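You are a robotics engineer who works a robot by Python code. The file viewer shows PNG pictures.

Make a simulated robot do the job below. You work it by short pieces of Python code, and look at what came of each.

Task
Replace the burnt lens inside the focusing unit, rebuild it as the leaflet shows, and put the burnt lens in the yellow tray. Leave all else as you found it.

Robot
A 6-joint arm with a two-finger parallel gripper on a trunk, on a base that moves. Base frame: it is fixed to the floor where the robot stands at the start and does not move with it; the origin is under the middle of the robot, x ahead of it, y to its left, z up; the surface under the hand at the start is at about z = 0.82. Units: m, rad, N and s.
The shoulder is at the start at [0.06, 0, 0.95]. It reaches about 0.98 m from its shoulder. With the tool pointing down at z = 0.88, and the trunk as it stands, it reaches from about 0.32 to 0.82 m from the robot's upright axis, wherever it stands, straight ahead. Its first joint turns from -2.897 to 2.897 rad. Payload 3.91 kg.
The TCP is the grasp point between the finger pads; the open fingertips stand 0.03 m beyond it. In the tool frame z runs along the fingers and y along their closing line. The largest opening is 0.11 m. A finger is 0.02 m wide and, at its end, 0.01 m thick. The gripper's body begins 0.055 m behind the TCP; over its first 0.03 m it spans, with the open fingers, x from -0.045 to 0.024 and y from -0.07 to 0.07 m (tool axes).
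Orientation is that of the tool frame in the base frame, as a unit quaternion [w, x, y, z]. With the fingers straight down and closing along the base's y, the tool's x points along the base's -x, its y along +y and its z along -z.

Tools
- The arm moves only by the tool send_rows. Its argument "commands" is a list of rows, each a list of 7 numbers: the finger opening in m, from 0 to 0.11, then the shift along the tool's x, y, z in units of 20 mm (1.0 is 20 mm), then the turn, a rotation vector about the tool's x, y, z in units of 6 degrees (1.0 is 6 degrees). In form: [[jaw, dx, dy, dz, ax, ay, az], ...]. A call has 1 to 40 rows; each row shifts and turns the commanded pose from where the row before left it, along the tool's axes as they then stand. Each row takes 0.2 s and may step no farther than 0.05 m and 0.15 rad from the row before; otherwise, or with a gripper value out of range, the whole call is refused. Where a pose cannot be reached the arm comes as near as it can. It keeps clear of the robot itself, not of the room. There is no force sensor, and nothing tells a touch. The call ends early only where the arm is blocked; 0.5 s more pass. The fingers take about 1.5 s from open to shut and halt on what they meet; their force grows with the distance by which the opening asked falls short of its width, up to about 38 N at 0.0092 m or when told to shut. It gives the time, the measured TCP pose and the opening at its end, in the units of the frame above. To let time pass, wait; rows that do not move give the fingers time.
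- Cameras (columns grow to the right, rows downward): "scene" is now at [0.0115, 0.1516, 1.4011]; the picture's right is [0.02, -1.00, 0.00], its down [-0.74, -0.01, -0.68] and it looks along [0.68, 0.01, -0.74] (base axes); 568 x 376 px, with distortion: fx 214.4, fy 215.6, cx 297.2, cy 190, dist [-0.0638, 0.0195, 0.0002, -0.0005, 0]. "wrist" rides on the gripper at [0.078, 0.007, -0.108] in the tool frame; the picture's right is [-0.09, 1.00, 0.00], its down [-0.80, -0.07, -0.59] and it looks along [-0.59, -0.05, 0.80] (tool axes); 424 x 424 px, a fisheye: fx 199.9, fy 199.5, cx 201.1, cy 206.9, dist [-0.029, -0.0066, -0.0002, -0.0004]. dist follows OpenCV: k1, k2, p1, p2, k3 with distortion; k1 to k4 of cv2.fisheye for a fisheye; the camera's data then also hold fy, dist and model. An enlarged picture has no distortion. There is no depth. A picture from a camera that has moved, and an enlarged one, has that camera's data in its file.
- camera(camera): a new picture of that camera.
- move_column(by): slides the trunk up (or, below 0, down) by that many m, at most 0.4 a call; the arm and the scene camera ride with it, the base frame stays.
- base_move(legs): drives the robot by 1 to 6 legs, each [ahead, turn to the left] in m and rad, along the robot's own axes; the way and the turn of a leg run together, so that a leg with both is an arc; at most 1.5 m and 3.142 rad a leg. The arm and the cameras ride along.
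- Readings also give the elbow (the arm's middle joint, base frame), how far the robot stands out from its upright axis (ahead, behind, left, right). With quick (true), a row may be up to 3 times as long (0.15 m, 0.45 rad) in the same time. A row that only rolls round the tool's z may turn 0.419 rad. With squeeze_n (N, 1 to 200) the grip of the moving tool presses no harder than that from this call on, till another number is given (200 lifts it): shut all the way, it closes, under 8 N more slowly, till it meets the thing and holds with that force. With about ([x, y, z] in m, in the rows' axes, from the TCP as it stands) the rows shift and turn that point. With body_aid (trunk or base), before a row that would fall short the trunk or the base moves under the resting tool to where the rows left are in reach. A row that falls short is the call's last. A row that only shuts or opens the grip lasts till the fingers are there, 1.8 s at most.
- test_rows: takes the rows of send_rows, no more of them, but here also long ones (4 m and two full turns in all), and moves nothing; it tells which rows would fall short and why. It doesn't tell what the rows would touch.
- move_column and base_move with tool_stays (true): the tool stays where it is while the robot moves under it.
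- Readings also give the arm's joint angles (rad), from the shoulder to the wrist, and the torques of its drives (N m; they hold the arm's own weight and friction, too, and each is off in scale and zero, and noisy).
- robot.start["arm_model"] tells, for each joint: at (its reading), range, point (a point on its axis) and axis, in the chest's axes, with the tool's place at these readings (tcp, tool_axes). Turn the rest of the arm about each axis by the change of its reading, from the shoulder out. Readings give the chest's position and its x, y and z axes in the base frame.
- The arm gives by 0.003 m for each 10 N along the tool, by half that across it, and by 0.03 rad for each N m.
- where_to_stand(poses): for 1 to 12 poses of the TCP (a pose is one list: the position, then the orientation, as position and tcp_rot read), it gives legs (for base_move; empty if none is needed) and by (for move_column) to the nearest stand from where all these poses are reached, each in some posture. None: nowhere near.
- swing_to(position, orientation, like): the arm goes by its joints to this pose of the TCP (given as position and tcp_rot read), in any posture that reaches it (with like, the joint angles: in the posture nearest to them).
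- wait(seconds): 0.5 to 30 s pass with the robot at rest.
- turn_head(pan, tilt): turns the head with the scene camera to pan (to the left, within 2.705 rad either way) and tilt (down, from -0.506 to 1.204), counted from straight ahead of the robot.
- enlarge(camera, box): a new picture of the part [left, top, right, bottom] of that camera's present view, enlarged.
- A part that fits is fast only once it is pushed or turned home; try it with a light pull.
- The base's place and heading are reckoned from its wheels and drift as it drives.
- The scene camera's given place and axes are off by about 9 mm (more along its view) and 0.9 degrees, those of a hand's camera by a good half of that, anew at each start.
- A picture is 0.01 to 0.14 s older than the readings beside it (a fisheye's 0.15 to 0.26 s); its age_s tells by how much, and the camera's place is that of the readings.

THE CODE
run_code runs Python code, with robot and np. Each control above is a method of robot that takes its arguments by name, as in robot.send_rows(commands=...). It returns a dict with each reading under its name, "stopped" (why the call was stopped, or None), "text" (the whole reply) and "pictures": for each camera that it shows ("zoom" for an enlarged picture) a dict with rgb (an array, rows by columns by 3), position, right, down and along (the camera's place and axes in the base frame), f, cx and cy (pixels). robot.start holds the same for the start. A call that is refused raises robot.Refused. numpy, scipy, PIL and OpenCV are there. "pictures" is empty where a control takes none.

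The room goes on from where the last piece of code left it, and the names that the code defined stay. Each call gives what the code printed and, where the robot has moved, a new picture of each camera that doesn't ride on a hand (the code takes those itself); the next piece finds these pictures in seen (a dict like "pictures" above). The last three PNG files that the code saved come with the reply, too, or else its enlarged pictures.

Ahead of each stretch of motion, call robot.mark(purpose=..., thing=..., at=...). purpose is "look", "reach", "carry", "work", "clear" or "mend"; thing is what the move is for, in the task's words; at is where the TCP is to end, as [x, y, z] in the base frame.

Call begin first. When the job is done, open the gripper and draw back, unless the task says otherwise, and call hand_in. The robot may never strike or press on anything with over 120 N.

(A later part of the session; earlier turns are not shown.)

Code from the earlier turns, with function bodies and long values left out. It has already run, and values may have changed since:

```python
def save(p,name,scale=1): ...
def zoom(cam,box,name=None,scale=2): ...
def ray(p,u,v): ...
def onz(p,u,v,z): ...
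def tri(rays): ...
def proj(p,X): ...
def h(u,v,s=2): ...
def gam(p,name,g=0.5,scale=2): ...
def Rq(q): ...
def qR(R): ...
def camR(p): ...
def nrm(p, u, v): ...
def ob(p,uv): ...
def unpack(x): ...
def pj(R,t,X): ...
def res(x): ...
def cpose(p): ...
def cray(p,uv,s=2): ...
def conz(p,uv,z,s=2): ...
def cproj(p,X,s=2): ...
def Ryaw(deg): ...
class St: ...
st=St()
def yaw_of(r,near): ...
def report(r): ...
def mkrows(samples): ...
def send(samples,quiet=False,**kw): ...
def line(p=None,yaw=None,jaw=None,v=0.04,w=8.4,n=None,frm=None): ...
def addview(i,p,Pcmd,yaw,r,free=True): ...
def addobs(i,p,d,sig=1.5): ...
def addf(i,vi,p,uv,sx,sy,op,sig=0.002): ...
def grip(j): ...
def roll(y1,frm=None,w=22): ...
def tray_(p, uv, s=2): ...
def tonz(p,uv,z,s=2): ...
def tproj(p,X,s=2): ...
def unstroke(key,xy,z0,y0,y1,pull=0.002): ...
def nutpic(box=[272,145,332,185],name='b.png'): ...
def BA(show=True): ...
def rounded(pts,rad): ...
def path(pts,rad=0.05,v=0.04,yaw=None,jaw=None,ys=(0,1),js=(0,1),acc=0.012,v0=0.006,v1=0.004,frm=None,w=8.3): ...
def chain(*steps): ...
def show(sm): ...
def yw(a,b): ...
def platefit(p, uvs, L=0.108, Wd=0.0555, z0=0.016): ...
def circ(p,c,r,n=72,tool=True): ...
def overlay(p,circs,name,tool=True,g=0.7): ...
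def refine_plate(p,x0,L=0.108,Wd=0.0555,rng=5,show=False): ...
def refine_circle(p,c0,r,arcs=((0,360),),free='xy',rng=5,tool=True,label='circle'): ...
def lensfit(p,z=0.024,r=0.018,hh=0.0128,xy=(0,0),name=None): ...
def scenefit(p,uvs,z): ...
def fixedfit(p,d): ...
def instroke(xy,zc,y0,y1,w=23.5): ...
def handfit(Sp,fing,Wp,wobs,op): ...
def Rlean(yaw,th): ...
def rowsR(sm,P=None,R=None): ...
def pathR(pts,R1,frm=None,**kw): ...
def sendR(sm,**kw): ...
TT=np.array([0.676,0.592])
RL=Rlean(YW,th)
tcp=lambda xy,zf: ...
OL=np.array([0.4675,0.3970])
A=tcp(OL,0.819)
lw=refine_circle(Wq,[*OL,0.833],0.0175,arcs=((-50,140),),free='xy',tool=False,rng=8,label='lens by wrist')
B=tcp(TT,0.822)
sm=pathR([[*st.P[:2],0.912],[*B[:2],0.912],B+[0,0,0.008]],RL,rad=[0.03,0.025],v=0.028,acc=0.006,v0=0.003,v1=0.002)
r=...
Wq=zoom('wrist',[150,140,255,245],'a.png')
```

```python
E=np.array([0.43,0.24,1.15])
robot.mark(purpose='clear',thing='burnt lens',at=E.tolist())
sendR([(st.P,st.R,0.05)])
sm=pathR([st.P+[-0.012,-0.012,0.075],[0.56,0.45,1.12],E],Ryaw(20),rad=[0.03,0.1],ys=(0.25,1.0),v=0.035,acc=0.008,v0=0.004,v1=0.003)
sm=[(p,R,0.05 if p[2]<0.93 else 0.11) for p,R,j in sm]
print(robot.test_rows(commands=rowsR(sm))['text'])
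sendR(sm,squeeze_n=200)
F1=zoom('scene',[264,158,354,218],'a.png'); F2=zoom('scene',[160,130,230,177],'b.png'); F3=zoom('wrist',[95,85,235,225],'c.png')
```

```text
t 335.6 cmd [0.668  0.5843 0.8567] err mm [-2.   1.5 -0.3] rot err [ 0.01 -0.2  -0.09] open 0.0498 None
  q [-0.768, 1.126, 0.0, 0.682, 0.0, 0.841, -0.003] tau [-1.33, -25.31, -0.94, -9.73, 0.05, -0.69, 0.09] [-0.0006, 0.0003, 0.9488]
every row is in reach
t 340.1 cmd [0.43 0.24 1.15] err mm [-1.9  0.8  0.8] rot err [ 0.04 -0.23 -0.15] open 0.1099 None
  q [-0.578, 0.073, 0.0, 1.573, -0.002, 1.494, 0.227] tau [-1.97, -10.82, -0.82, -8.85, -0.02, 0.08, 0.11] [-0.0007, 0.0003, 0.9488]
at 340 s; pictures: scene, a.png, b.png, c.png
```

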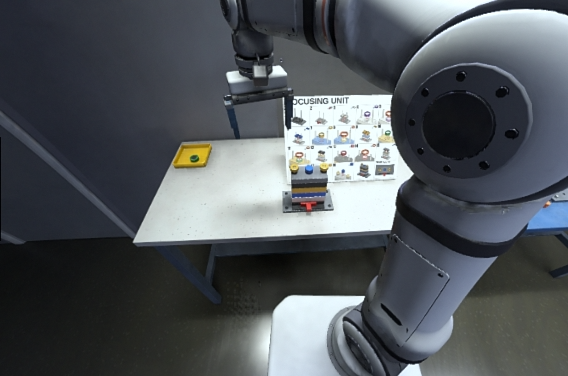

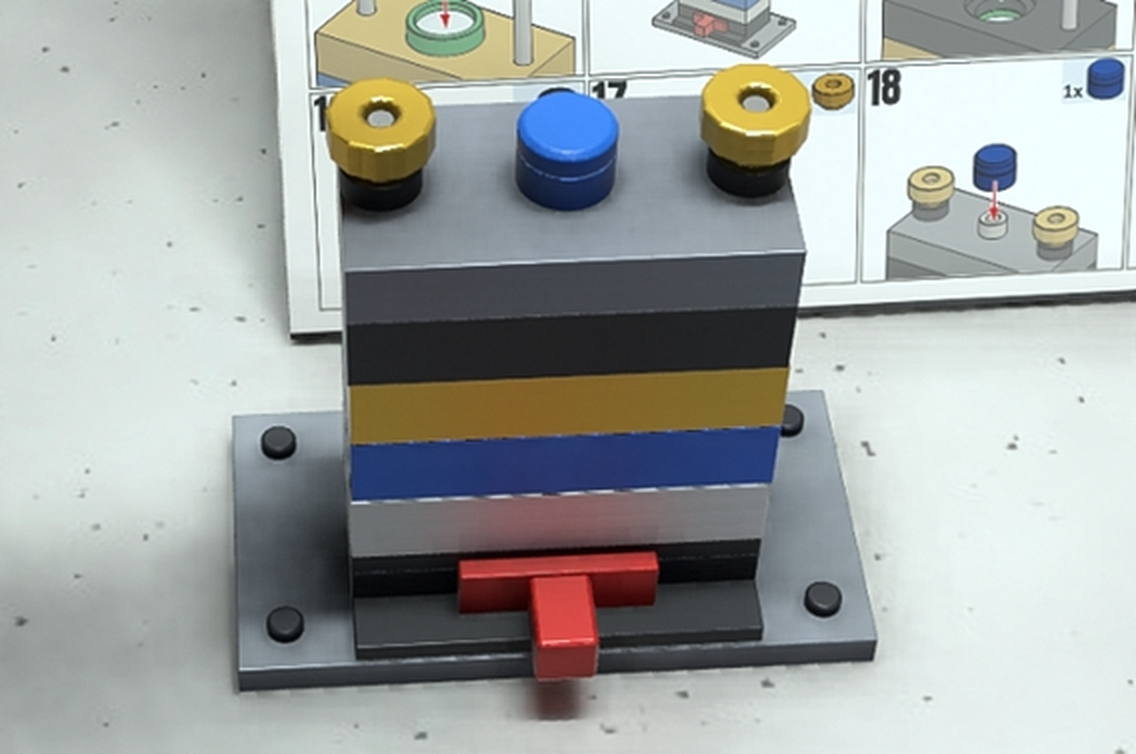

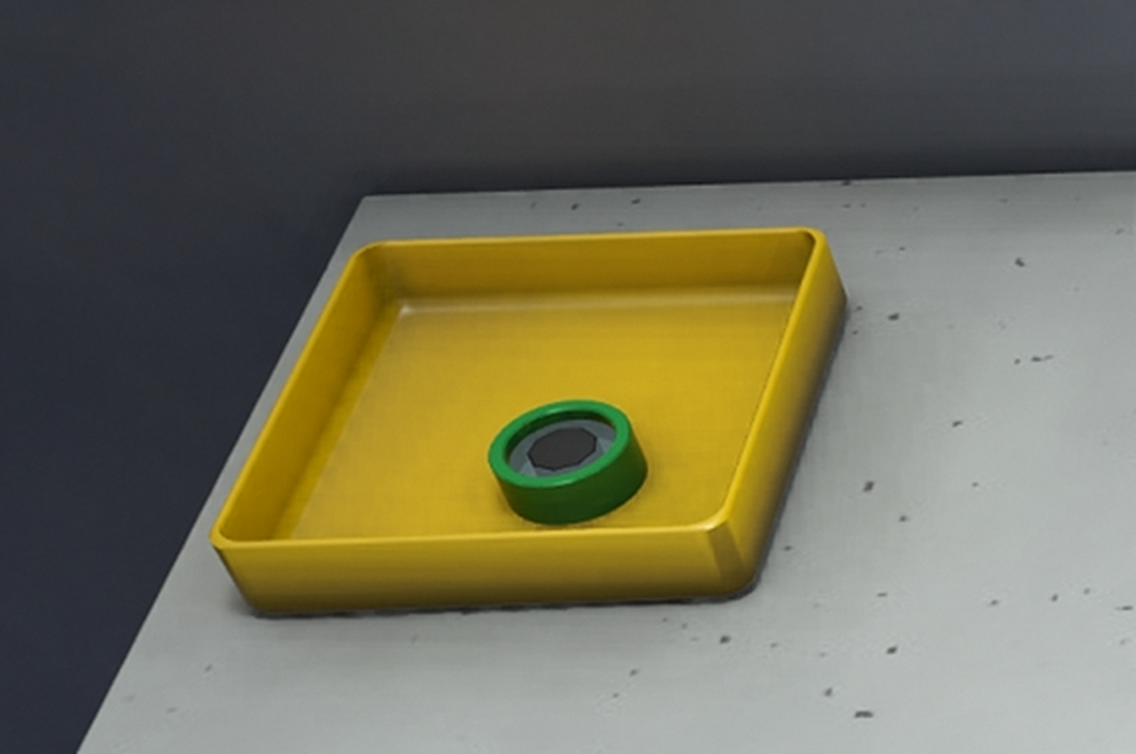

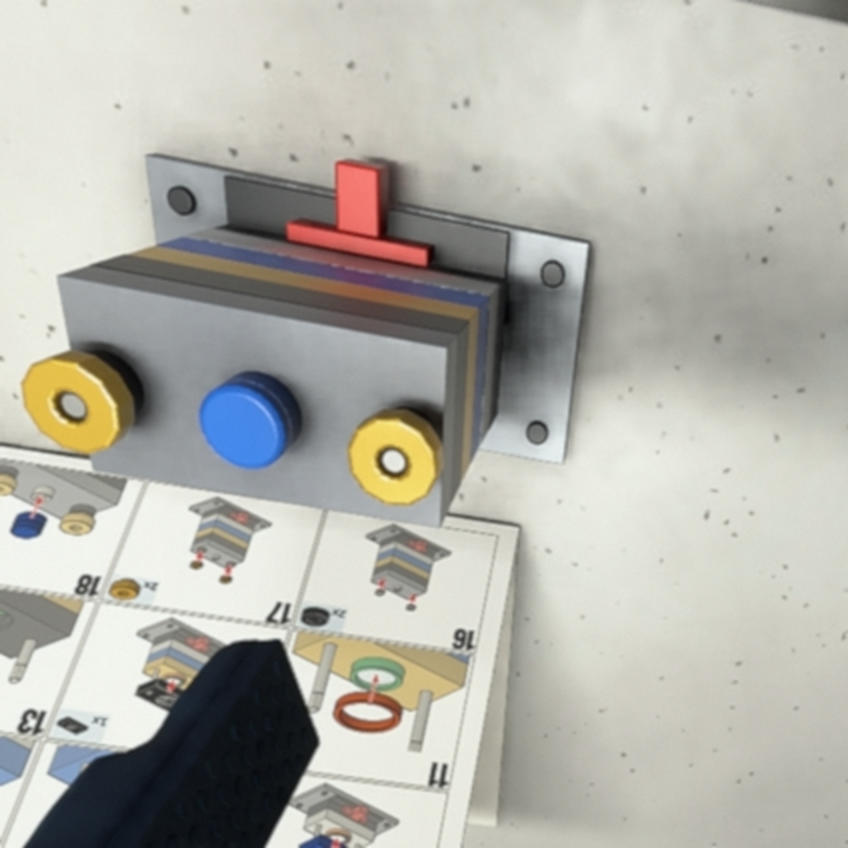

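Request:
hand_in()

```text
Handed in.
```

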